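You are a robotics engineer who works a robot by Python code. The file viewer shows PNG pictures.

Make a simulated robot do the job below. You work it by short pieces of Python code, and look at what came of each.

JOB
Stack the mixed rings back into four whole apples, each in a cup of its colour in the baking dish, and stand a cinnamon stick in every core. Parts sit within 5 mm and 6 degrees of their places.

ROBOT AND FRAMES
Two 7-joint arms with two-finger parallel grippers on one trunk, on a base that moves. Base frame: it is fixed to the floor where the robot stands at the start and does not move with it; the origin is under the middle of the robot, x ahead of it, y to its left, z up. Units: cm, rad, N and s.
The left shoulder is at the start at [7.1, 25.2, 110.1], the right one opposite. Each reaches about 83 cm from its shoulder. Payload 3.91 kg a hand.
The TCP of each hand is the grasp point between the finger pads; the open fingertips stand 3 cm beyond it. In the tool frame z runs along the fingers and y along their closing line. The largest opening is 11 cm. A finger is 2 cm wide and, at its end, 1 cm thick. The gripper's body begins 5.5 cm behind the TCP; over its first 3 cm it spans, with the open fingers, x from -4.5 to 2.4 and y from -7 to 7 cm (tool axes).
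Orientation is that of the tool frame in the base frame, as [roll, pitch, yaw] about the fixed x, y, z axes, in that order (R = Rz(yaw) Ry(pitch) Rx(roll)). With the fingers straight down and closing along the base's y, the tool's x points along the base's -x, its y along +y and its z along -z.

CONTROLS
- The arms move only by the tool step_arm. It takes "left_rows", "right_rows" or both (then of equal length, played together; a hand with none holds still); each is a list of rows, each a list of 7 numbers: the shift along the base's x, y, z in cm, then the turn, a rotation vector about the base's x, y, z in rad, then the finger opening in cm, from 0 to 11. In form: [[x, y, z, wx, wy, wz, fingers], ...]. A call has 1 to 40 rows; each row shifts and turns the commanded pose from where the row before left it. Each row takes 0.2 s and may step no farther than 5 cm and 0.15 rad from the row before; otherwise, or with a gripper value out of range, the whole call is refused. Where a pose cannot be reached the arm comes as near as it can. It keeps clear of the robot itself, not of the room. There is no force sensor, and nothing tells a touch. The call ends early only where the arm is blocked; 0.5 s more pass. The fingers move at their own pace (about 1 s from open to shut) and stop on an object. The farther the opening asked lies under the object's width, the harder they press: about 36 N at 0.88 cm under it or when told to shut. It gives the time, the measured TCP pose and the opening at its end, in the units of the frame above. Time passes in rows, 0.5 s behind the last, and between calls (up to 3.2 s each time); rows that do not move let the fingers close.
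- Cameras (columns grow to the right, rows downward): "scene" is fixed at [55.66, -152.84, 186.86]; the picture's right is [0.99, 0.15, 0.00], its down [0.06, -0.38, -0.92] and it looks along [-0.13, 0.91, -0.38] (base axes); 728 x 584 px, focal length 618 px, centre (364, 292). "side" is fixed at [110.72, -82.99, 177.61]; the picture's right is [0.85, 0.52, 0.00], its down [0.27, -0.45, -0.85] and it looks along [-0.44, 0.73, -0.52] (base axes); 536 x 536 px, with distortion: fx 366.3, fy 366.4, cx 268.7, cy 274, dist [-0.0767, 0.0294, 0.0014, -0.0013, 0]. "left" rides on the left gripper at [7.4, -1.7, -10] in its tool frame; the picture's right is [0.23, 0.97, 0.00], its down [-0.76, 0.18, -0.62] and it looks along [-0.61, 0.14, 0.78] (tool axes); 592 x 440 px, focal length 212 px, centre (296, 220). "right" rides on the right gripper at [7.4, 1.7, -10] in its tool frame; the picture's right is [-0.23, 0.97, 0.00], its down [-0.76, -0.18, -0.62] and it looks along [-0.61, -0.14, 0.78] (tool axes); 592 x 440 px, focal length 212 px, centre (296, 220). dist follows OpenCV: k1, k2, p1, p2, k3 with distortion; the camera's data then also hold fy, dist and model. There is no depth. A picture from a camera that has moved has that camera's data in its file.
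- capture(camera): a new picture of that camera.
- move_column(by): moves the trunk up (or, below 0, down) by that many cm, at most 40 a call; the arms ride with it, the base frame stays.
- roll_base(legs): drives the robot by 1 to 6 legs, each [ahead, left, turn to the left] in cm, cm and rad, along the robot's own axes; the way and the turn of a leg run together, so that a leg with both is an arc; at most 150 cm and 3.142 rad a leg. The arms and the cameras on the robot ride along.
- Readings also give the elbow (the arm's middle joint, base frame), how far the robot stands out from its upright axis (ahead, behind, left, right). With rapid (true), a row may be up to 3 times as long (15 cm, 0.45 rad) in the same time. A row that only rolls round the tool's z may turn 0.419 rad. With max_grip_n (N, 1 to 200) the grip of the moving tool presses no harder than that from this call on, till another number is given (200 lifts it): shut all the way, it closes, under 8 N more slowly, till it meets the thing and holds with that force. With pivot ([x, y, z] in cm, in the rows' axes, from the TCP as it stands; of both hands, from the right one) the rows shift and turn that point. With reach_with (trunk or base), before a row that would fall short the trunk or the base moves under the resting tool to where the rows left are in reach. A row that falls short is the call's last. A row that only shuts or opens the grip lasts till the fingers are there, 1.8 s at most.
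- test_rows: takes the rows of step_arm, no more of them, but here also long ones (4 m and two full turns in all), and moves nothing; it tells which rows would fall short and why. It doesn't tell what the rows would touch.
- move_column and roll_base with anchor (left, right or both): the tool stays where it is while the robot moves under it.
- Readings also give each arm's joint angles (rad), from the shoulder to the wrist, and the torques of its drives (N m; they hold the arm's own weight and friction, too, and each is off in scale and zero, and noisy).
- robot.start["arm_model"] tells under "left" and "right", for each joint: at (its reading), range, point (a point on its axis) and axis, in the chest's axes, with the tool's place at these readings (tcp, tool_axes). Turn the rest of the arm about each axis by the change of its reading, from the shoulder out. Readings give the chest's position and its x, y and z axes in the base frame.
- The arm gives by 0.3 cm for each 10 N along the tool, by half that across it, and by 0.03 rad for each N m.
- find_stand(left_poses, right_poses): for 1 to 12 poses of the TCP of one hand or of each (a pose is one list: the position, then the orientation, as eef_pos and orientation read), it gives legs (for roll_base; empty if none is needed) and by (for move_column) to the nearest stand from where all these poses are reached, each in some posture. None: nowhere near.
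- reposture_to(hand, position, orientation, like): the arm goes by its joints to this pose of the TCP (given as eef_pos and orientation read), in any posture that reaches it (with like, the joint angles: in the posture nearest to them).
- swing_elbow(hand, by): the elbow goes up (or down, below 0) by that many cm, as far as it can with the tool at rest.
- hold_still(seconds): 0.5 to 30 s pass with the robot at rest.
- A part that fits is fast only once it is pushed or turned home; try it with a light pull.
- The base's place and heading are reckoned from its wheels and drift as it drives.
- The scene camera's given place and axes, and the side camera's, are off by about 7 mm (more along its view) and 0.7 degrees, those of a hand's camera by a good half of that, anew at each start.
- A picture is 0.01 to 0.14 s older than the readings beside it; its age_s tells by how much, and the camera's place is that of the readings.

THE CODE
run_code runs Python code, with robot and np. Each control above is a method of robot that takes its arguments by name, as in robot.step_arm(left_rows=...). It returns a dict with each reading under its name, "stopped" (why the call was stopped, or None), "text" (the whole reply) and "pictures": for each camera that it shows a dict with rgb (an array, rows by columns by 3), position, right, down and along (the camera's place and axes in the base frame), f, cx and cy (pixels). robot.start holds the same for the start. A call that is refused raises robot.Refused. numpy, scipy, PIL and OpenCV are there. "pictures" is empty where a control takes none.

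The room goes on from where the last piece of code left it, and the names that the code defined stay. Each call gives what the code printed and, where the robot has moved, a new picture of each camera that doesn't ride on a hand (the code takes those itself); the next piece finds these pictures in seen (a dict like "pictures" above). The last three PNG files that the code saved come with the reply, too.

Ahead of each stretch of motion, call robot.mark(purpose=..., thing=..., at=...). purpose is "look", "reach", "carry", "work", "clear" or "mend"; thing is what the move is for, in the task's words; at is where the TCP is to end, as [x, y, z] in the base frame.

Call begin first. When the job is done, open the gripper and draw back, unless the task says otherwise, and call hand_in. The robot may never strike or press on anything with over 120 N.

Request:
begin()

```text
The code runs in /workdir/runs/start0.
time: 0.0
left_eef_pos: [51.54, 27.13, 121.8]
left_orientation: [-3.141, -0.001, -3.14]
left_finger_gap: 11.0
left_joint angles: [2.73, 0.672, -1.628, 1.333, -1.14, 2.011, -2.396]
left_joint torques: [15.17, -4.94, 6.96, -1.13, 0.35, 0.05, 0.17]
left_elbow: [29.52, 43.79, 126.6]
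right_eef_pos: [33.42, -14.78, 121.24]
right_orientation: [3.141, 0.0, 3.139]
right_finger_gap: 11.0
right_joint angles: [2.608, 0.599, -1.155, 1.927, 2.288, -2.011, 1.59]
right_joint torques: [18.69, -2.25, 4.93, -2.54, 0.07, -0.12, -0.08]
right_elbow: [31.7, -41.54, 125.4]
trunk travel left (down, up): [-36.5, 14.9]
robot x, y, heading: [0.19, 0.09, 0.0]
stands out: [56.8, 30.2, 50.5, 49.0]
chest position: [5.43, -0.02, 110.95]
chest axes: [[0.8685, 0.0, -0.4958], [0.0, 1.0, 0.0], [0.4958, 0.0, 0.8685]]
at 0 s; pictures: scene, side
```

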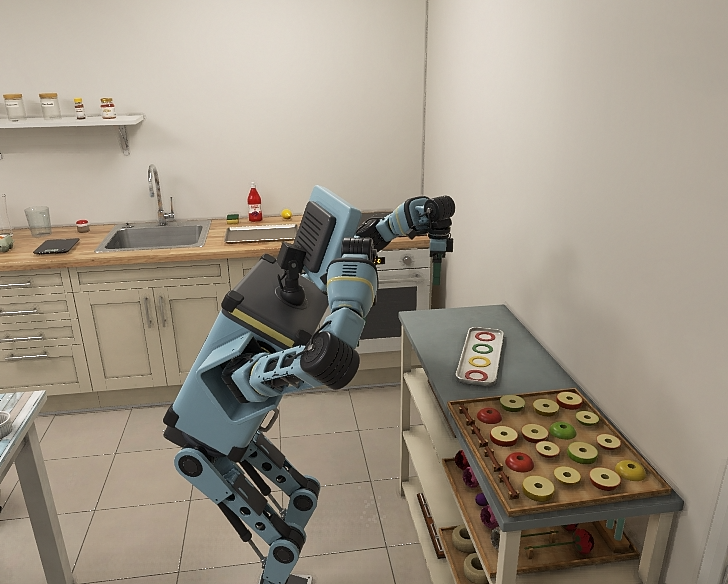

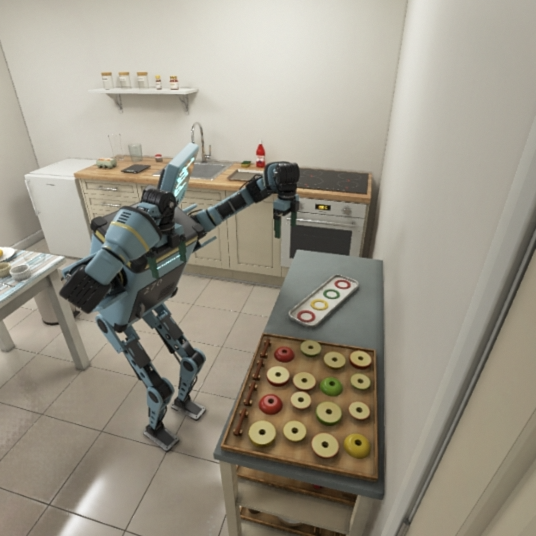

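```python
from PIL import Image
import cv2
s=robot.start
print(s.keys())
for k,v in s.items():
    if k not in('pictures','text'): print(k,v)
P=s['pictures']
for k,v in P.items():
    print(k,{a:b for a,b in v.items() if a!='rgb'})
def crop(rgb,box,sc,name):
    im=Image.fromarray(rgb).crop(box)
    im=im.resize((im.width*sc,im.height*sc),Image.BICUBIC); im.save(name)
crop(P['scene']['rgb'],(420,300,700,540),5,'a.png')
crop(P['side']['rgb'],(210,250,400,500),5,'b.png')
```

```text
dict_keys(['stopped', 'text', 'time', 'left_eef_pos', 'left_orientation', 'left_finger_gap', 'left_joint angles', 'left_joint torques', 'left_elbow', 'right_eef_pos', 'right_orientation', 'right_finger_gap', 'right_joint angles', 'right_joint torques', 'right_elbow', 'trunk travel left (down, up)', 'robot x, y, heading', 'stands out', 'chest position', 'chest axes', 'pictures', 'arm_model'])
stopped None
time 0.0
left_eef_pos [51.54, 27.13, 121.8]
left_orientation [-3.141, -0.001, -3.14]
left_finger_gap 11.0
left_joint angles [2.73, 0.672, -1.628, 1.333, -1.14, 2.011, -2.396]
left_joint torques [15.17, -4.94, 6.96, -1.13, 0.35, 0.05, 0.17]
left_elbow [29.52, 43.79, 126.6]
right_eef_pos [33.42, -14.78, 121.24]
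right_orientation [3.141, 0.0, 3.139]
right_finger_gap 11.0
right_joint angles [2.608, 0.599, -1.155, 1.927, 2.288, -2.011, 1.59]
right_joint torques [18.69, -2.25, 4.93, -2.54, 0.07, -0.12, -0.08]
right_elbow [31.7, -41.54, 125.4]
trunk travel left (down, up) [-36.5, 14.9]
robot x, y, heading [0.19, 0.09, 0.0]
stands out [56.8, 30.2, 50.5, 49.0]
chest position [5.43, -0.02, 110.95]
chest axes [[0.8685, 0.0, -0.4958], [0.0, 1.0, 0.0], [0.4958, 0.0, 0.8685]]
arm_model {'left': {'at': [2.72952, 0.67125, -1.62857, 1.33273, -1.14005, 2.00992, -2.39616], 'range': [[-1.15192, 2.96706], [-0.40143, 2.56563], [-2.56563, 2.56563], [0.03491, 2.51327], [-2.86234, 2.86234], [-2.00713, 2.00713], [-3.00197, 3.00197]], 'point': [[2.0, 18.2, 0.0], [2.0, 25.2, 0.0], [5.13, 31.41, 7.16], [13.34, 43.55, 25.52], [17.65, 39.89, 34.1], [25.32, 27.08, 48.71], [28.05, 27.08, 43.94]], 'axis': [[0.0, -1.0, 0.0], [-0.9163, 0.0, 0.4006], [-0.3137, -0.6219, -0.7175], [0.9004, 0.0452, -0.4328], [-0.3671, 0.6131, -0.6996], [0.5883, 0.7356, 0.336], [-0.4961, 0.0002, 0.8682]], 'slides': [False, False, False, False, False, False, False], 'tcp': [34.75, 27.08, 32.22], 'tool_axes': [[-0.8682, -0.0012, -0.4961], [-0.001, 1.0, -0.0008], [0.4961, -0.0002, -0.8682]]}, 'right': {'at': [2.60787, 0.59952, -1.15576, 1.92649, 2.2876, -2.00992, 1.59034], 'range': [[-1.15192, 2.96706], [-0.40143, 2.56563], [-2.56563, 2.56563], [0.03491, 2.51327], [-2.86234, 2.86234], [-2.00713, 2.00713], [-3.00197, 3.00197]], 'point': [[2.0, -18.2, 0.0], [2.0, -25.2, 0.0], [6.19, -30.83, 7.1], [15.73, -41.71, 25.6], [14.6, -33.62, 31.83], [9.89, -14.72, 39.39], [12.62, -14.71, 34.61]], 'axis': [[0.0, -1.0, 0.0], [0.8609, 0.0, -0.5088], [0.4201, -0.5642, 0.7108], [-0.9035, -0.333, 0.2697], [-0.2255, 0.9047, 0.3615], [0.8683, 0.0183, 0.4957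], [0.4958, 0.0006, -0.8684]], 'slides': [False, False, False, False, False, False, False], 'tcp': [19.31, -14.7, 22.89], 'tool_axes': [[-0.8684, 0.0013, -0.4958], [0.0008, 1.0, 0.0012], [0.4958, 0.0006, -0.8684]]}}
scene {'position': array([  55.66, -152.84,  186.86]), 'right': array([0.9894, 0.1455, 0.    ]), 'down': array([ 0.0557, -0.3791, -0.9237]), 'along': array([-0.1344,  0.9139, -0.3831]), 'f': 617.5, 'cx': 364.0, 'cy': 292.0, 'age_s': 0.027}
right {'position': array([ 26.12, -12.87, 131.43]), 'right': array([0.2287, 0.9735, 0.0022]), 'down': array([ 0.7605, -0.18  ,  0.6238]), 'along': array([ 0.6077, -0.141 , -0.7815]), 'f': 211.8, 'cx': 296.0, 'cy': 220.0, 'age_s': 0.042}
left {'position': array([ 44.11,  25.48, 131.83]), 'right': array([-2.293e-01,  9.734e-01,  5.000e-04]), 'down': array([0.7611, 0.179 , 0.6234]), 'along': array([ 0.6067,  0.1433, -0.7819]), 'f': 211.8, 'cx': 296.0, 'cy': 220.0, 'age_s': 0.033}
side {'position': array([110.72, -82.99, 177.61]), 'right': array([0.853 , 0.5219, 0.    ]), 'down': array([ 0.273 , -0.4461, -0.8523]), 'along': array([-0.4448,  0.727 , -0.523 ]), 'f': 366.3, 'cx': 268.7, 'cy': 274.0, 'fy': 366.4, 'dist': array([-0.0767,  0.0294,  0.0014, -0.0013,  0.    ]), 'model': 'radial', 'age_s': 0.043}
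at 0 s; pictures: a.png, b.png
```

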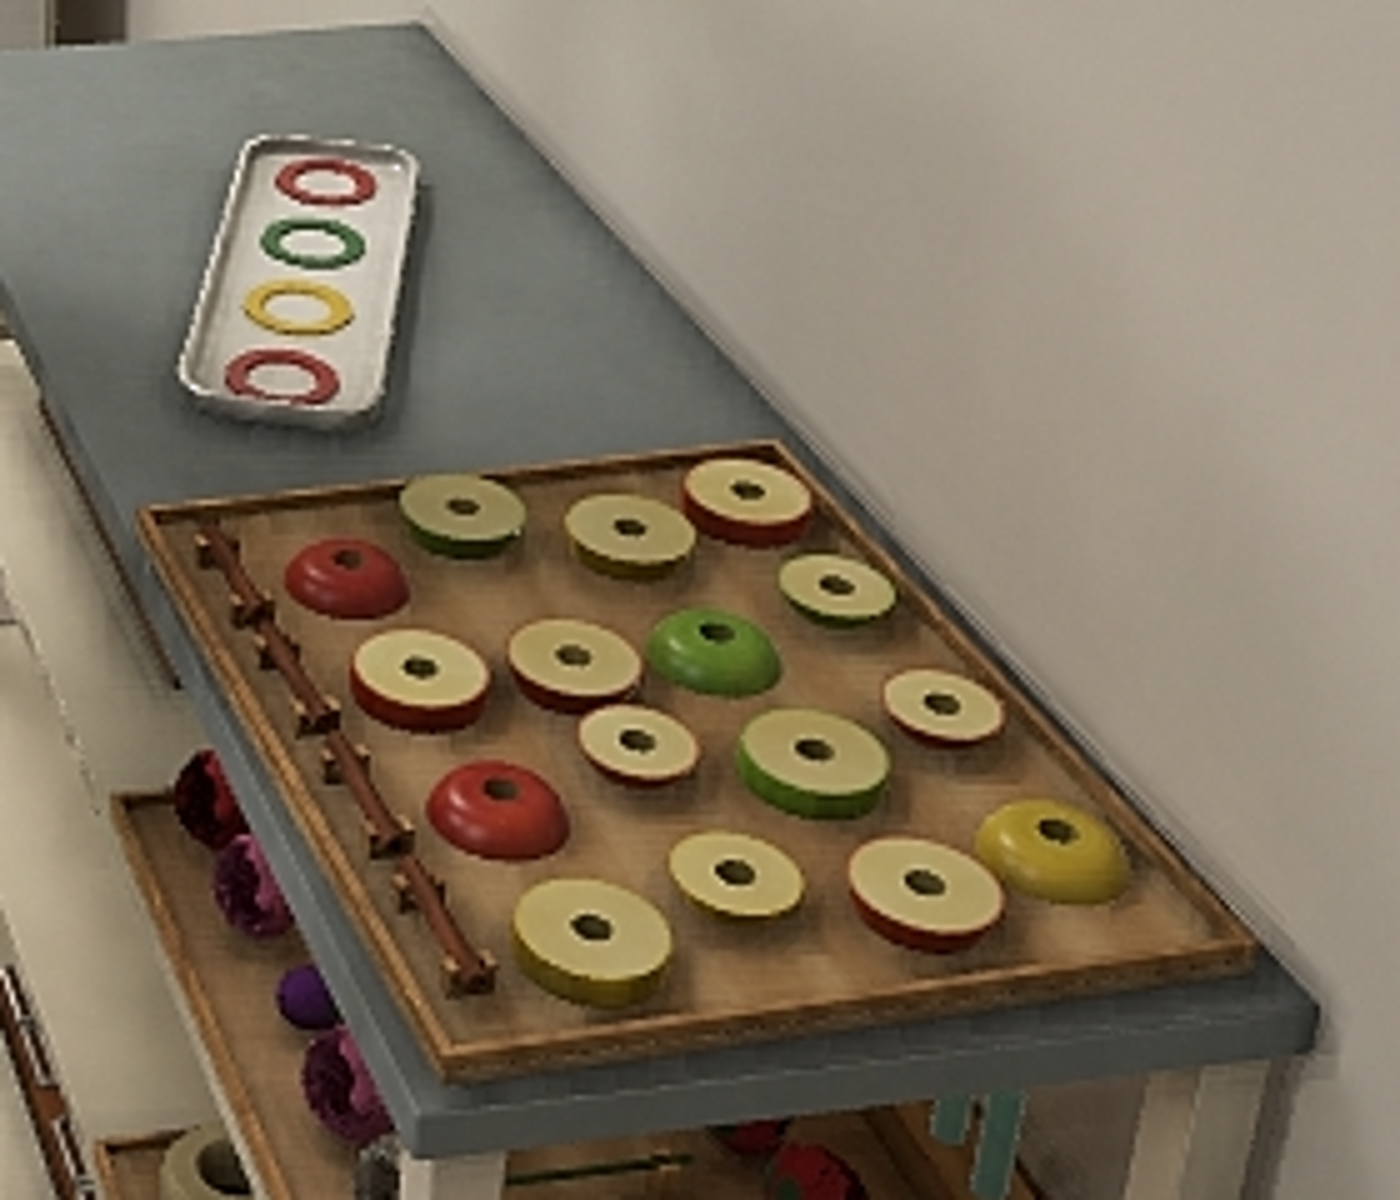

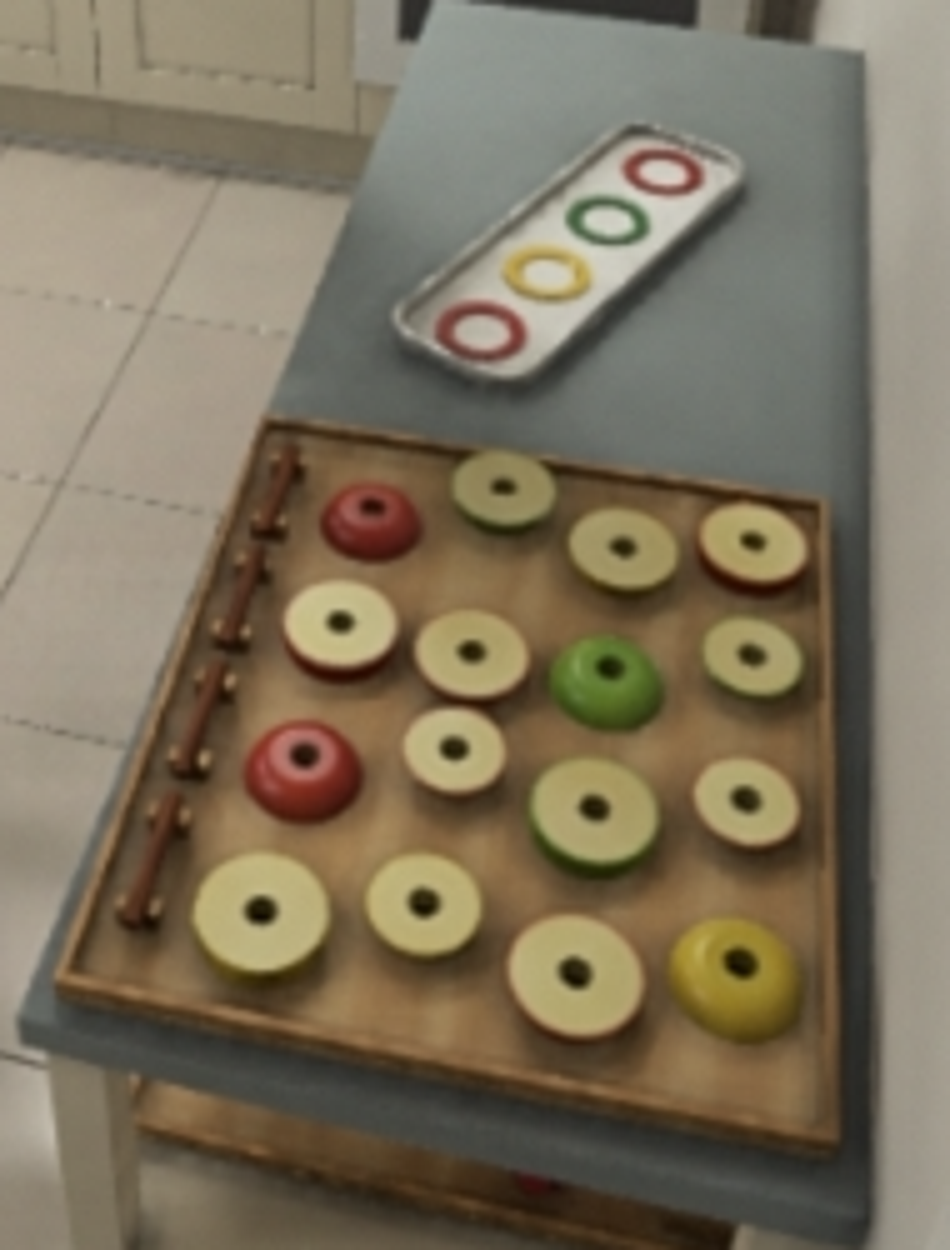

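```python
crop(P['left']['rgb'],(0,0,592,440),2,'a.png')
crop(P['right']['rgb'],(0,0,592,440),2,'b.png')
```

```text
at 0 s; pictures: a.png, b.png
```

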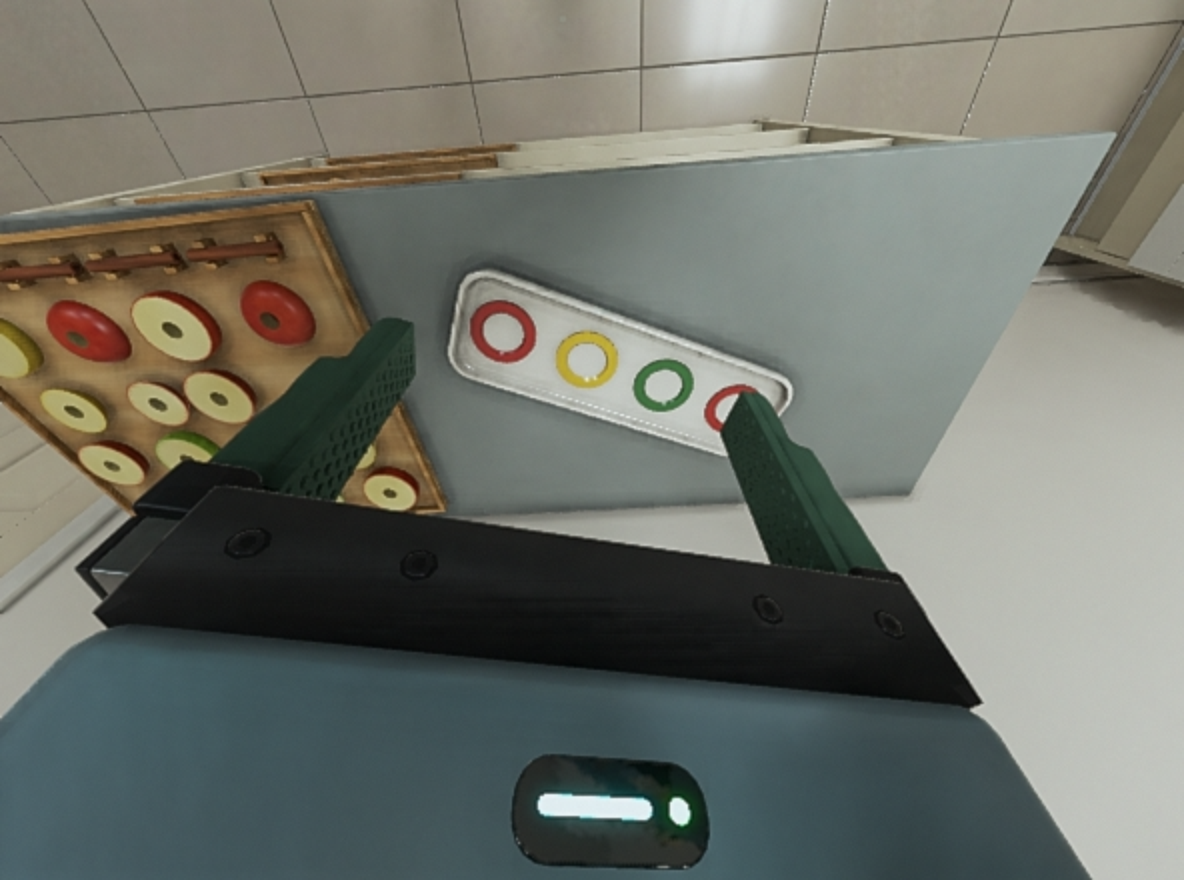

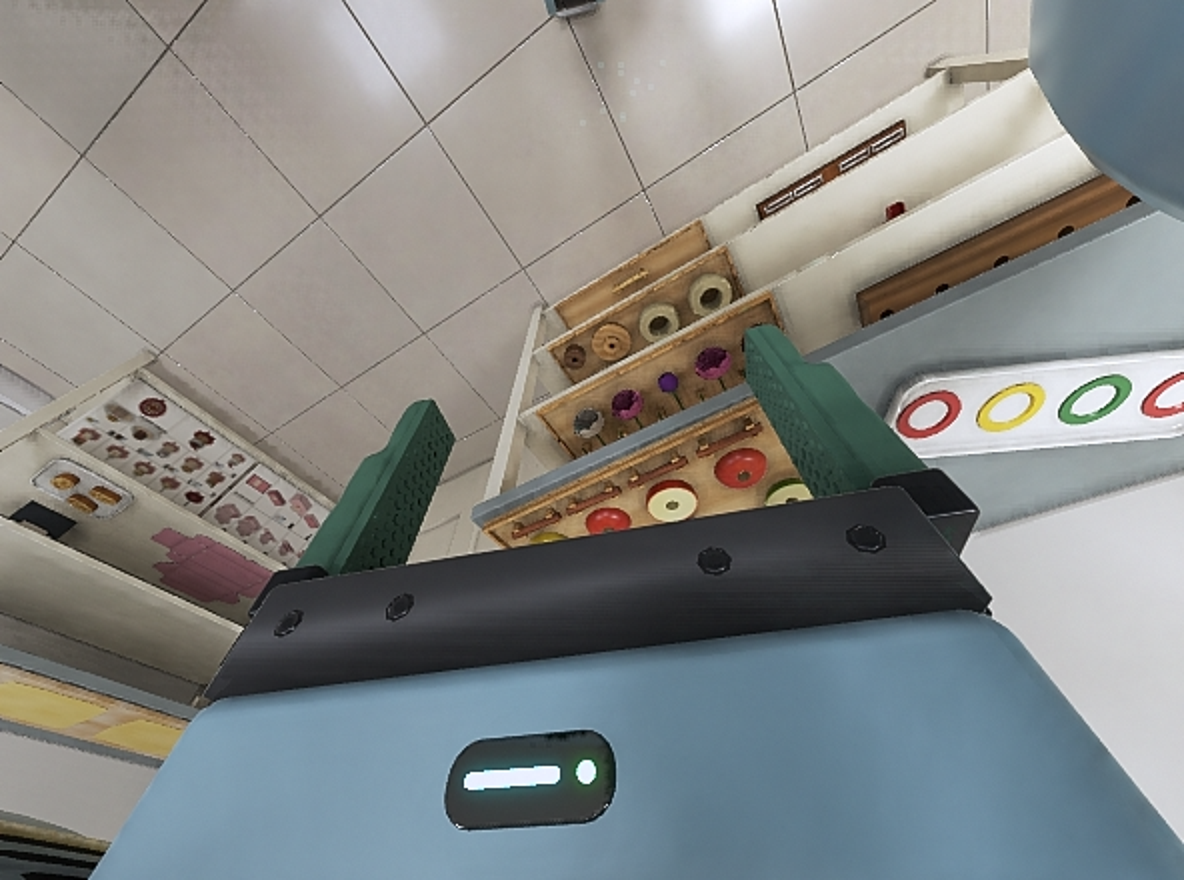

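```python
from scipy.spatial.transform import Rotation as Rot
from scipy.optimize import least_squares
def camR(c): return np.array([c['right'],c['down'],c['along']],float)
def proj(c,X):
    X=np.atleast_2d(X); q=(X-c['position'])@camR(c).T
    x=q[:,0]/q[:,2]; y=q[:,1]/q[:,2]
    if 'dist' in c:
        k1,k2,p1,p2,k3=c['dist']; r2=x*x+y*y; f=1+k1*r2+k2*r2*r2+k3*r2**3
        x,y=x*f+2*p1*x*y+p2*(r2+2*x*x), y*f+p1*(r2+2*y*y)+2*p2*x*y
    return np.stack([c['f']*x+c['cx'],c.get('fy',c['f'])*y+c['cy']],1)
def ray(c,uv):
    uv=np.atleast_2d(np.array(uv,float))
    if 'dist' in c:
        K=np.array([[c['f'],0,c['cx']],[0,c['fy'],c['cy']],[0,0,1]])
        n=cv2.undistortPoints(uv.reshape(-1,1,2),K,np.array(c['dist'])).reshape(-1,2)
    else: n=(uv-[c['cx'],c['cy']])/c['f']
    d=np.c_[n,np.ones(len(n))]@camR(c)
    return d/np.linalg.norm(d,axis=1,keepdims=True)
def onz(c,uv,z):
    d=ray(c,uv); t=(z-c['position'][2])/d[:,2]
    return c['position']+d*t[:,None]
def tri(obs):
    A=np.zeros((3,3));b=np.zeros(3)
    for c,uv in obs:
        d=ray(c,uv)[0];M=np.eye(3)-np.outer(d,d);A+=M;b+=M@c['position']
    X=np.linalg.solve(A,b)
    return X,[np.round(proj(c,X)[0]-uv,1) for c,uv in obs]
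sd=[(372,507),(503,487),(623,547),(753,541),(340,622),(471,651),(610,667),(752,655),(305,756),(454,748),(594,807),(745,799),(261,909),(424,903),(575,973),(741,963)]
sc=[(347,558),(462,507),(629,527),(747,490),(421,667),(573,655),(716,632),(836,585),(501,790),(637,741),(813,749),(942,704),(592,928),(735,873),(924,882),(1057,830)]
sd=np.array(sd)/5+[210,250]-0.5; sc=np.array(sc)/5+[420,300]-0.5
np.set_printoptions(precision=2,suppress=True,linewidth=160)
for i in range(16):
    print(i+1,*tri([(P['scene'],sc[i]),(P['side'],sd[i])]))
cs=np.array([(481,332),(547,273),(608,221),(663,173)])/5+[210,250]-.5
cc=np.array([(282,377),(299,307),(313,243),(326,182)])/5+[420,300]-.5
cl=np.array([(503,331),(587,359),(663,385),(735,410)])/2-.5
for i in range(4):
    print(*tri([(P['scene'],cc[i]),(P['side'],cs[i]),(P['left'],cl[i])]))
crop(P['left']['rgb'],(0,90,240,270),6,'a.png')
crop(P['left']['rgb'],(210,120,410,240),7,'b.png')
crop(P['right']['rgb'],(230,180,430,290),7,'c.png')
```

```text
1 [68.32 -3.72 91.55] [array([-1.4, -2.8]), array([0.4, 2.5])]
2 [74.98  2.48 91.58] [array([-1.4, -2.9]), array([0.5, 2.6])]
3 [84.12  1.55 91.58] [array([-1.4, -2.5]), array([0.5, 2.4])]
4 [91.26  6.4  91.64] [array([-1.4, -2.5]), array([0.6, 2.4])]
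5 [ 71.7  -13.7   91.65] [array([-1.6, -2.9]), array([0.5, 2.7])]
6 [ 79.68 -11.51  91.63] [array([-1.6, -2.7]), array([0.5, 2.5])]
7 [87.44 -8.19 91.54] [array([-1.6, -2.5]), array([0.6, 2.5])]
8 [94.54 -2.87 91.6 ] [array([-1.5, -2.3]), array([0.6, 2.3])]
9 [ 75.02 -23.33  91.41] [array([-1.7, -2.7]), array([0.5, 2.6])]
10 [ 82.11 -18.42  91.47] [array([-1.7, -2.6]), array([0.6, 2.6])]
11 [ 90.73 -18.02  91.55] [array([-1.7, -2.4]), array([0.7, 2.5])]
12 [ 97.89 -13.23  91.6 ] [array([-1.8, -2.4]), array([0.8, 2.6])]
13 [ 78.27 -33.17  91.45] [array([-1.9, -2.8]), array([0.6, 2.9])]
14 [ 85.44 -28.26  91.42] [array([-1.8, -2.5]), array([0.6, 2.6])]
15 [ 94.08 -27.96  91.59] [array([-1.8, -2.2]), array([0.7, 2.5])]
16 [101.25 -22.97  91.51] [array([-1.8, -2.1]), array([0.8, 2.4])]
[65.02 20.29 88.9 ] [array([-2.5, -2.3]), array([1.4, 2.1]), array([-0.9,  0.2])]
[66.23 29.81 88.93] [array([-2.7, -2.6]), array([1.4, 2.3]), array([-0.9,  0.4])]
[67.47 39.25 88.92] [array([-2.4, -2.6]), array([1.2, 2.2]), array([-0.8,  0.3])]
[68.69 48.85 88.93] [array([-2.2, -2.6]), array([1.3, 1.9]), array([-1.1, -0.2])]
at 0 s; pictures: a.png, b.png, c.png
```

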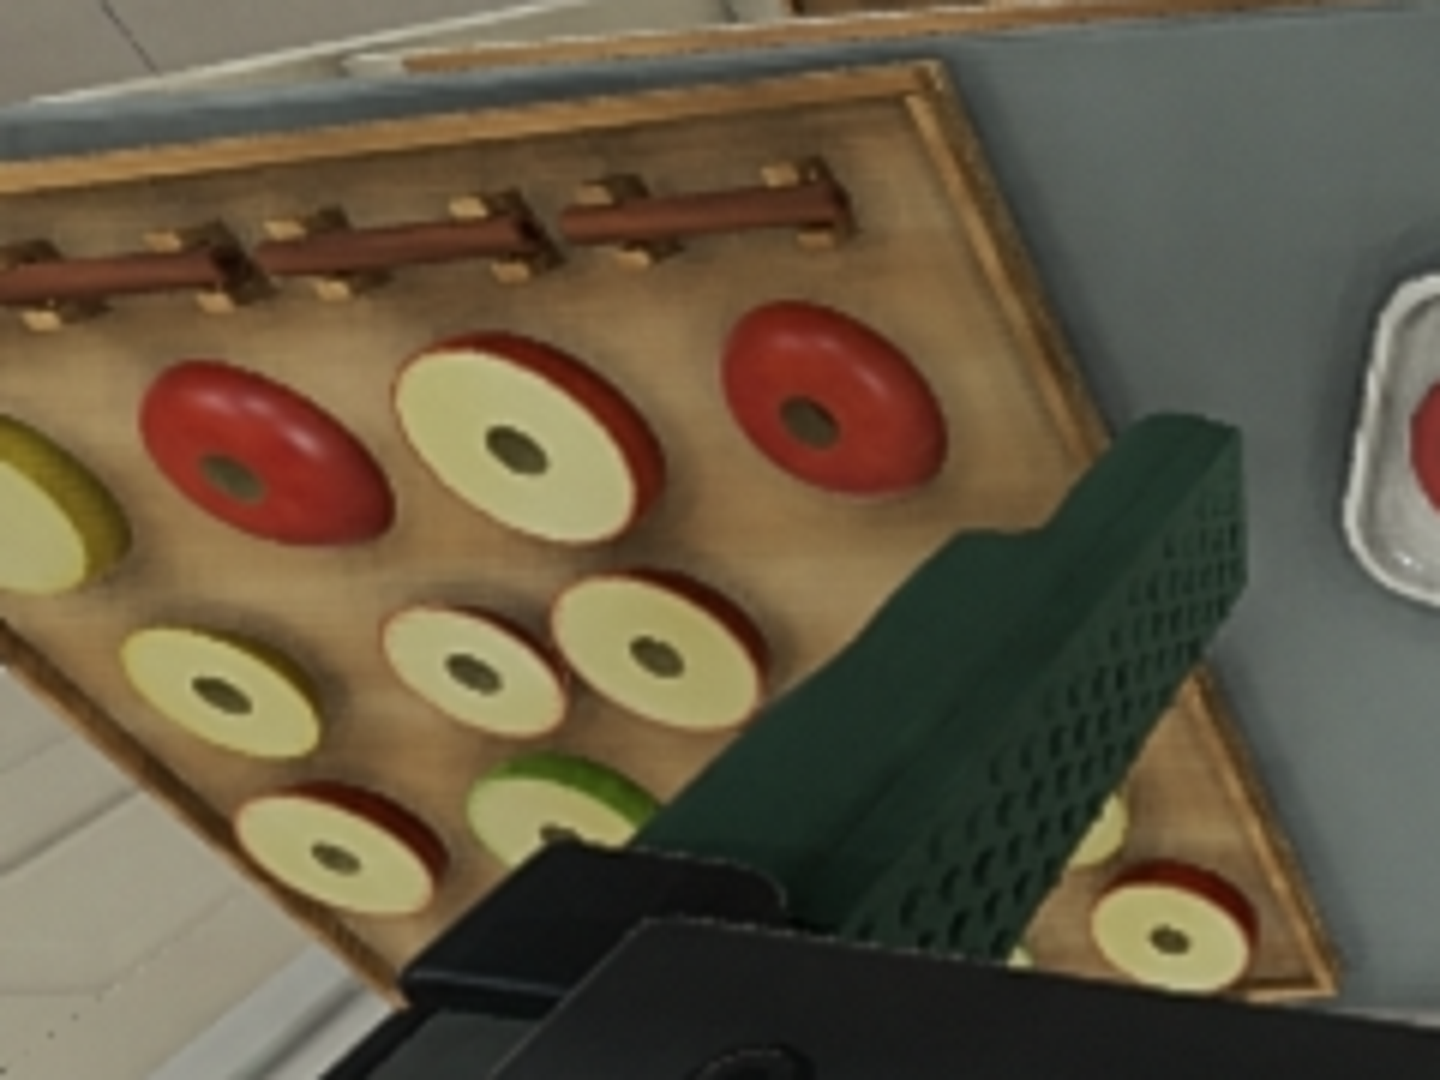

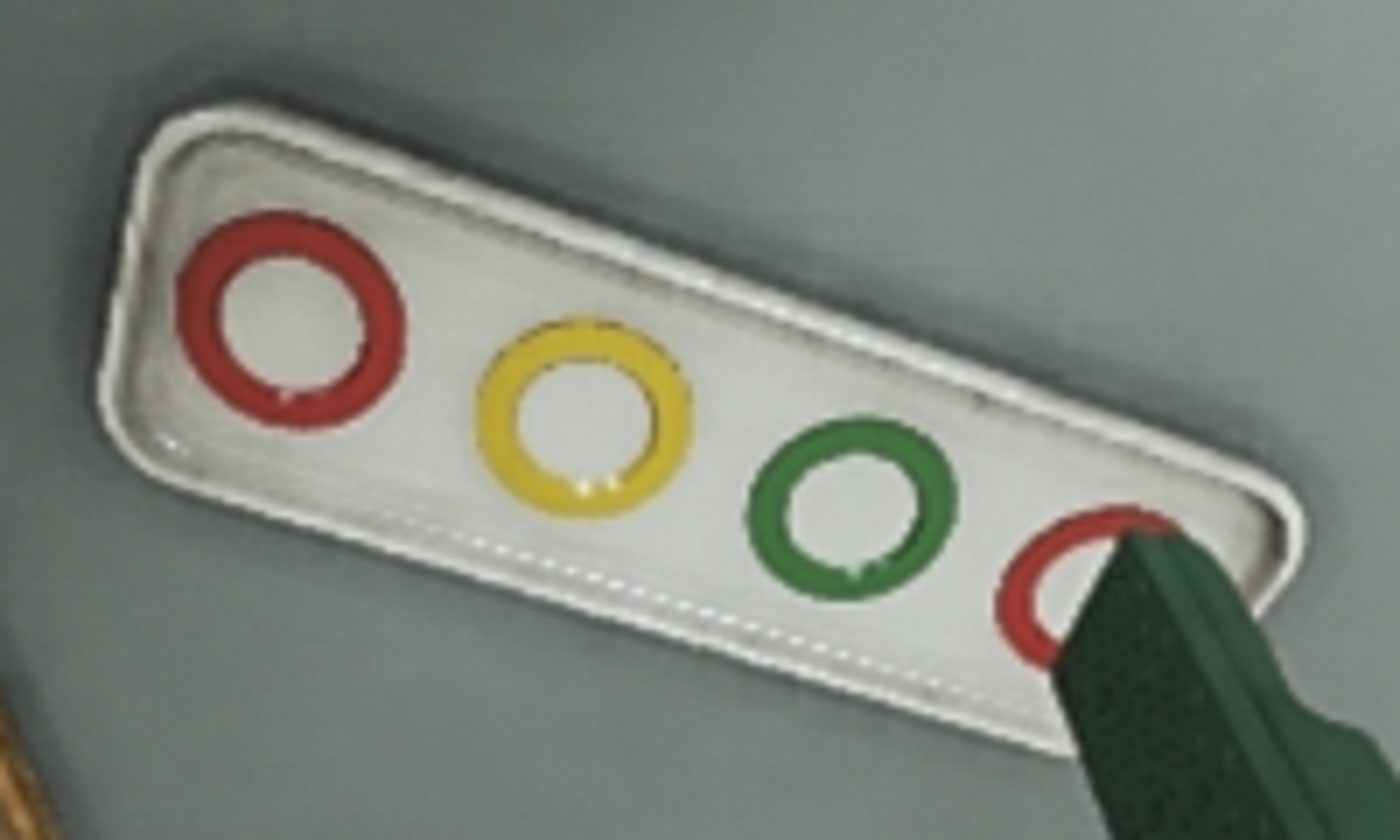

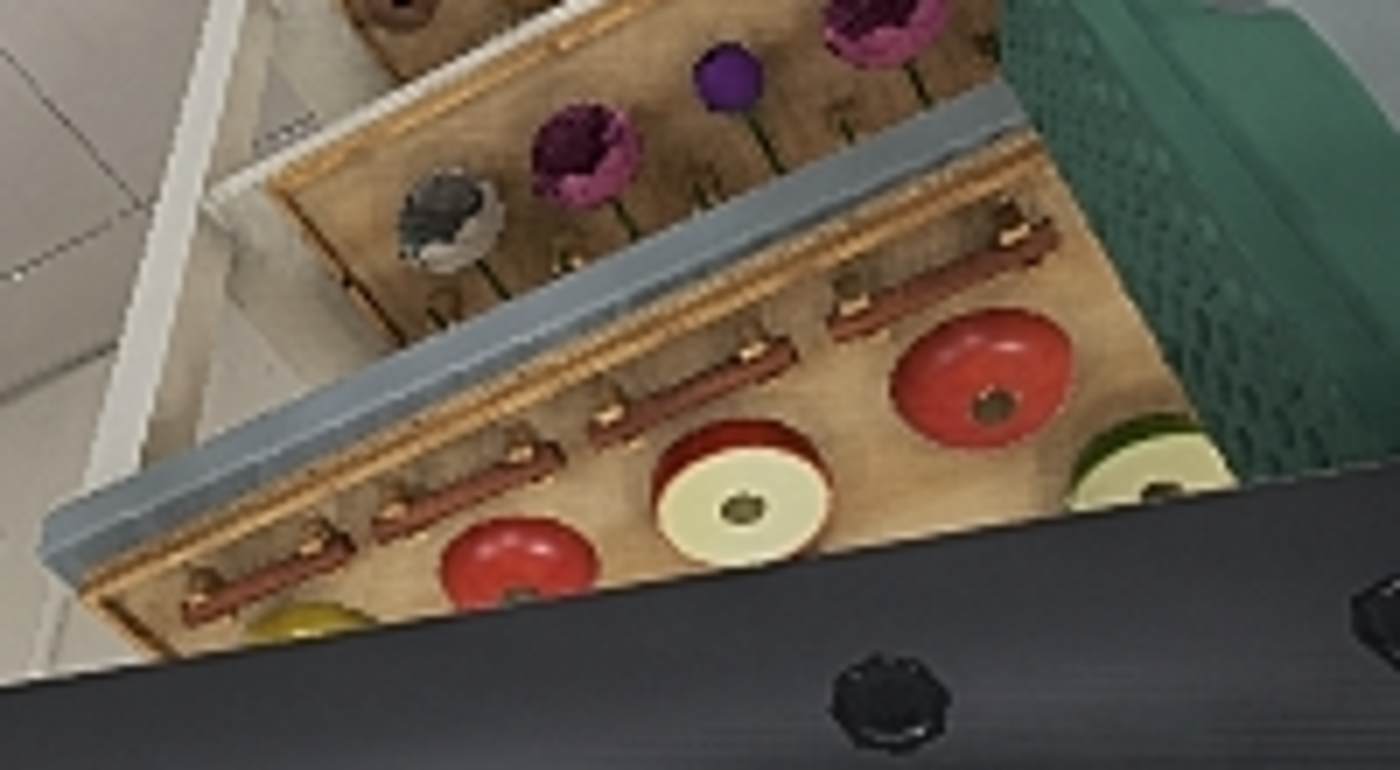

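```python
def adj(c,p):
    d=dict(c); R=camR(c)@Rot.from_rotvec(p[3:6]).as_matrix().T
    d['position']=c['position']+p[:3]; d['right'],d['down'],d['along']=R
    return d
obs=[]
for i in range(16):
    obs+= [('scene',i,sc[i]),('side',i,sd[i])]
for i in range(4):
    obs+= [('scene',16+i,cc[i]),('side',16+i,cs[i])]
L=lambda u,v:np.array([u/6,v/6+90])-.5
for i,uv in {1:(808,420),5:(517,449),9:(232,477),6:(657,657),10:(474,674),14:(221,695),15:(336,858),4:(1169,940)}.items(): obs.append(('left',i-1,L(*uv)))
for i,uv in enumerate([(291,322),(585,419),(853,510)]): obs.append(('left',16+i,np.array(uv)/7+[210,120]-.5))
for i,uv in {1:(992,407),5:(743,509)}.items(): obs.append(('right',i-1,np.array(uv)/7+[230,180]-.5))
for i,uv in enumerate([(929,414),(1009,406),(1095,398)]): obs.append(('right',16+i,np.array(uv)/2-.5))
names=['scene','side','left','right']
X0=np.array([tri([(P[n],uv) for n,j,uv in obs if j==i])[0] for i in range(20)])
def res(p):
    cams={n:adj(P[n],p[6*k:6*k+6]) for k,n in enumerate(names)}
    X=p[24:].reshape(-1,3)
    r=[(proj(cams[n],X[j])[0]-uv)/0.3 for n,j,uv in obs]
    for k,n in enumerate(names):
        s_=1 if k<2 else .55
        r+= [p[6*k:6*k+3]/(.7*s_),p[6*k+3:6*k+6]/(.0122*s_*.7)]
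    r.append((X[:16,2]-X[:16,2].mean())/.08); r.append((X[16:,2]-X[16:,2].mean())/.03)
    return np.concatenate(r)
o=least_squares(res,np.r_[np.zeros(24),X0.ravel()])
print(o.x[:24].reshape(4,6)*[1,1,1,57.3,57.3,57.3]); X=o.x[24:].reshape(-1,3); print(X); print(np.sqrt(np.mean(o.fun**2)))
C0={n:adj(P[n],o.x[6*k:6*k+6]) for k,n in enumerate(names)}
def ortho(c,z,x0,x1,y0,y1,ppc=25):
    xs=np.arange(x1,x0,-1/ppc); ys=np.arange(y1,y0,-1/ppc)
    Yg,Xg=np.meshgrid(ys,xs)
    uv=proj(c,np.c_[Xg.ravel(),Yg.ravel(),np.full(Xg.size,z)]).astype(np.float32)
    return cv2.remap(c['rgb'],uv[:,0].reshape(Xg.shape),uv[:,1].reshape(Xg.shape),cv2.INTER_CUBIC)
zt=X[:16,2].mean()
Image.fromarray(ortho(C0['scene'],zt,55,110,-45,15,20)).save('a.png')
Image.fromarray(ortho(C0['side'],zt,55,110,-45,15,20)).save('b.png')
```

```text
[[ 0.61 -0.18  0.36  0.16  0.45  0.23]
 [-0.    0.63 -0.26 -0.2  -0.47  0.07]
 [-0.05 -0.04 -0.05  0.1   0.09  0.01]
 [-0.13 -0.1   0.02  0.36  0.04 -0.46]]
[[ 68.17  -2.39  90.59]
 [ 74.84   3.93  90.57]
 [ 84.06   3.01  90.58]
 [ 91.26   7.95  90.59]
 [ 71.57 -12.29  90.57]
 [ 79.64 -10.16  90.61]
 [ 87.44  -6.88  90.58]
 [ 94.59  -1.42  90.59]
 [ 74.97 -22.27  90.56]
 [ 82.12 -17.27  90.59]
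 [ 90.8  -16.79  90.6 ]
 [ 98.01 -11.9   90.6 ]
 [ 78.29 -32.16  90.58]
 [ 85.49 -27.25  90.6 ]
 [ 94.19 -26.8   90.62]
 [101.41 -21.8   90.6 ]
 [ 64.97  20.58  88.72]
 [ 66.18  30.02  88.7 ]
 [ 67.37  39.63  88.71]
 [ 68.56  49.07  88.71]]
0.40864749813839135
at 0 s; pictures: a.png, b.png
```

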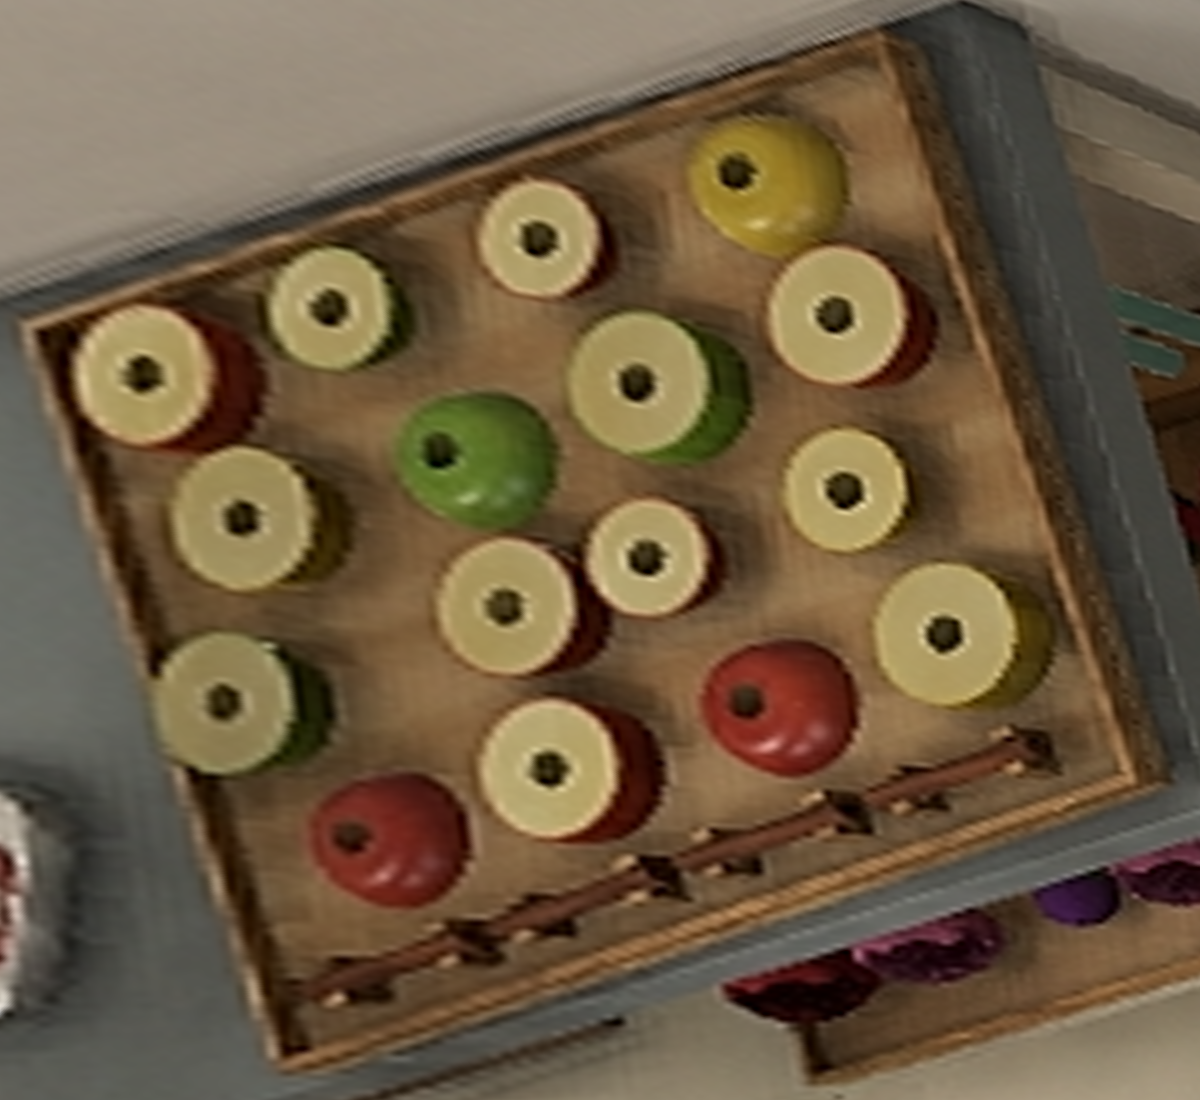

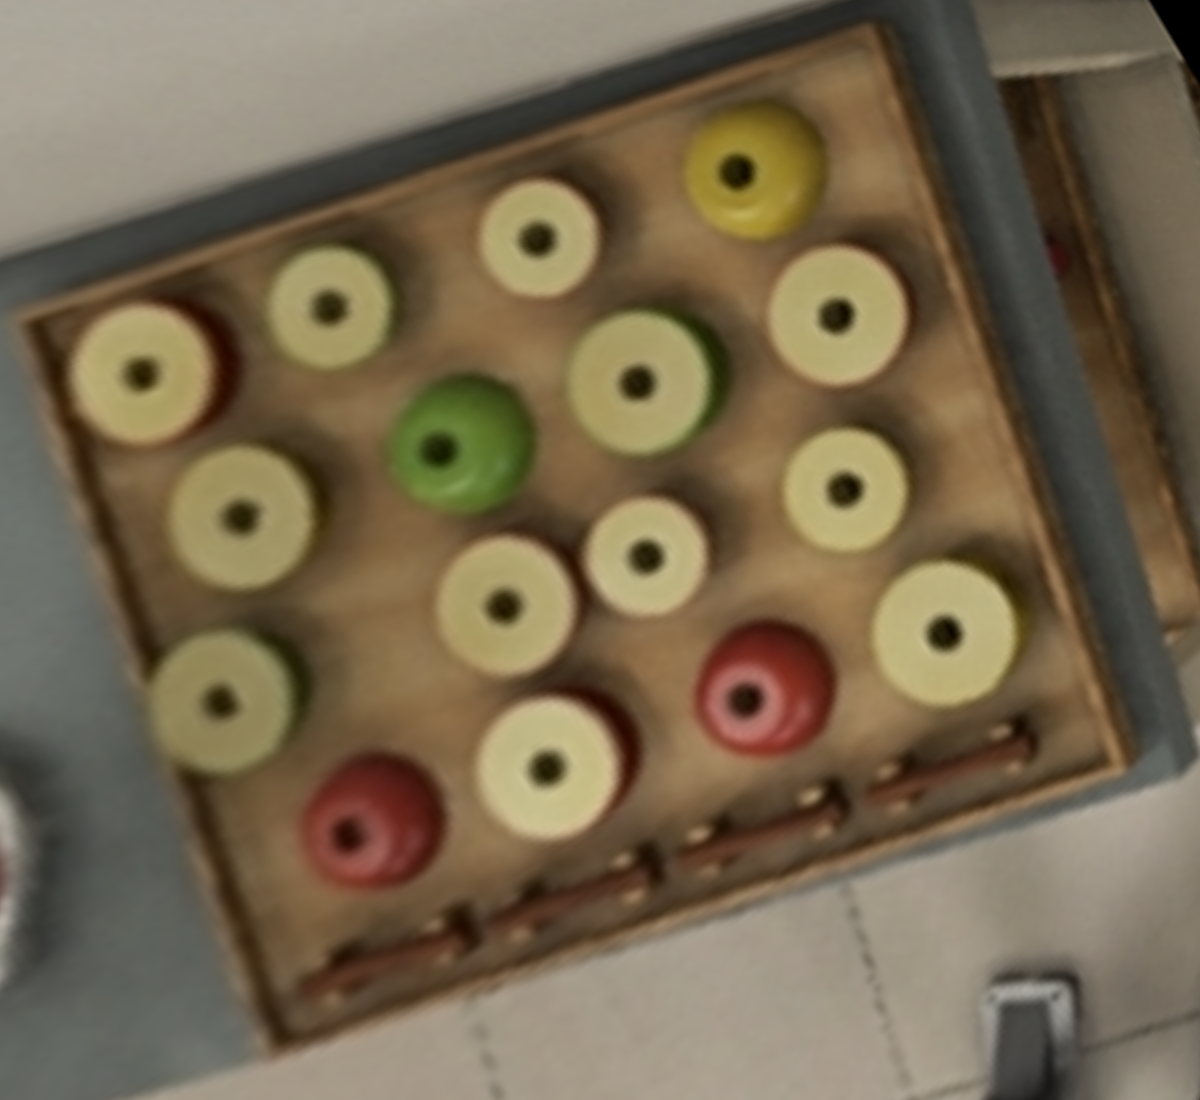

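```python
crop(P['scene']['rgb'],(140,230,520,584),3,'a.png')
crop(P['side']['rgb'],(40,220,320,536),4,'b.png')
d=X[0,:2]-X[12,:2]; th=np.arctan2(-d[0],d[1]); print(np.degrees(th))
# table corners
for a,b in [((np.array([418,1130])/5+[420,300]),(np.array([20,1020])/5+[210,250])),((np.array([1318,1010])/5+[420,300]),(np.array([868,1208])/5+[210,250])),((np.array([425,22])/5+[420,300]),(np.array([864,52])/5+[210,250])),((399,312),(np.array([436,4])/5+[210,250]))]:
    print(tri([(C0['scene'],np.array(a)-.5),(C0['side'],np.array(b)-.5)]))
T=np.array([[np.cos(th),np.sin(th)],[-np.sin(th),np.cos(th)]])
print(X[:,:2]@T.T)
ps=[[*X[i,:2],92,np.pi,0,np.pi+th] for i in (3,15,12,0)]+[[*X[19,:2],97,np.pi,0,np.pi+th],[*X[16,:2],92,np.pi,0,np.pi+th]]
print(robot.find_stand(right_poses=[list(map(float,p)) for p in ps]))
```

```text
18.777324654573054
(array([ 69.95, -42.59,  87.18]), [array([-0.4, -0.6]), array([0.1, 0.6])])
(array([111.3 , -29.45,  87.75]), [array([-1.1, -1. ]), array([0.6, 1.3])])
(array([77.31, 80.8 , 88.17]), [array([-0.1, -0.3]), array([0. , 0.2])])
(array([35.83, 68.35, 87.59]), [array([0.1, 0.4]), array([-0. , -0.4])])
[[ 63.77 -24.2 ]
 [ 72.12 -20.37]
 [ 80.56 -24.21]
 [ 88.96 -21.85]
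 [ 63.8  -34.68]
 [ 72.14 -35.25]
 [ 80.58 -34.66]
 [ 89.1  -31.8 ]
 [ 63.81 -45.22]
 [ 72.19 -42.79]
 [ 80.56 -45.13]
 [ 88.96 -42.82]
 [ 63.77 -55.65]
 [ 72.17 -53.32]
 [ 80.55 -55.69]
 [ 89.   -53.28]
 [ 68.14  -1.43]
 [ 72.32   7.12]
 [ 76.54  15.84]
 [ 80.7   24.39]]
{'stopped': None, 'text': 'legs: [[22.5, 0.0, 0.0], [0.0, 0.0, 1.047]]\nby: -20.0', 'legs': [[22.5, 0.0, 0.0], [0.0, 0.0, 1.047]], 'by': -20.0, 'pictures': {}}
at 0 s; pictures: scene, side, a.png, b.png
```

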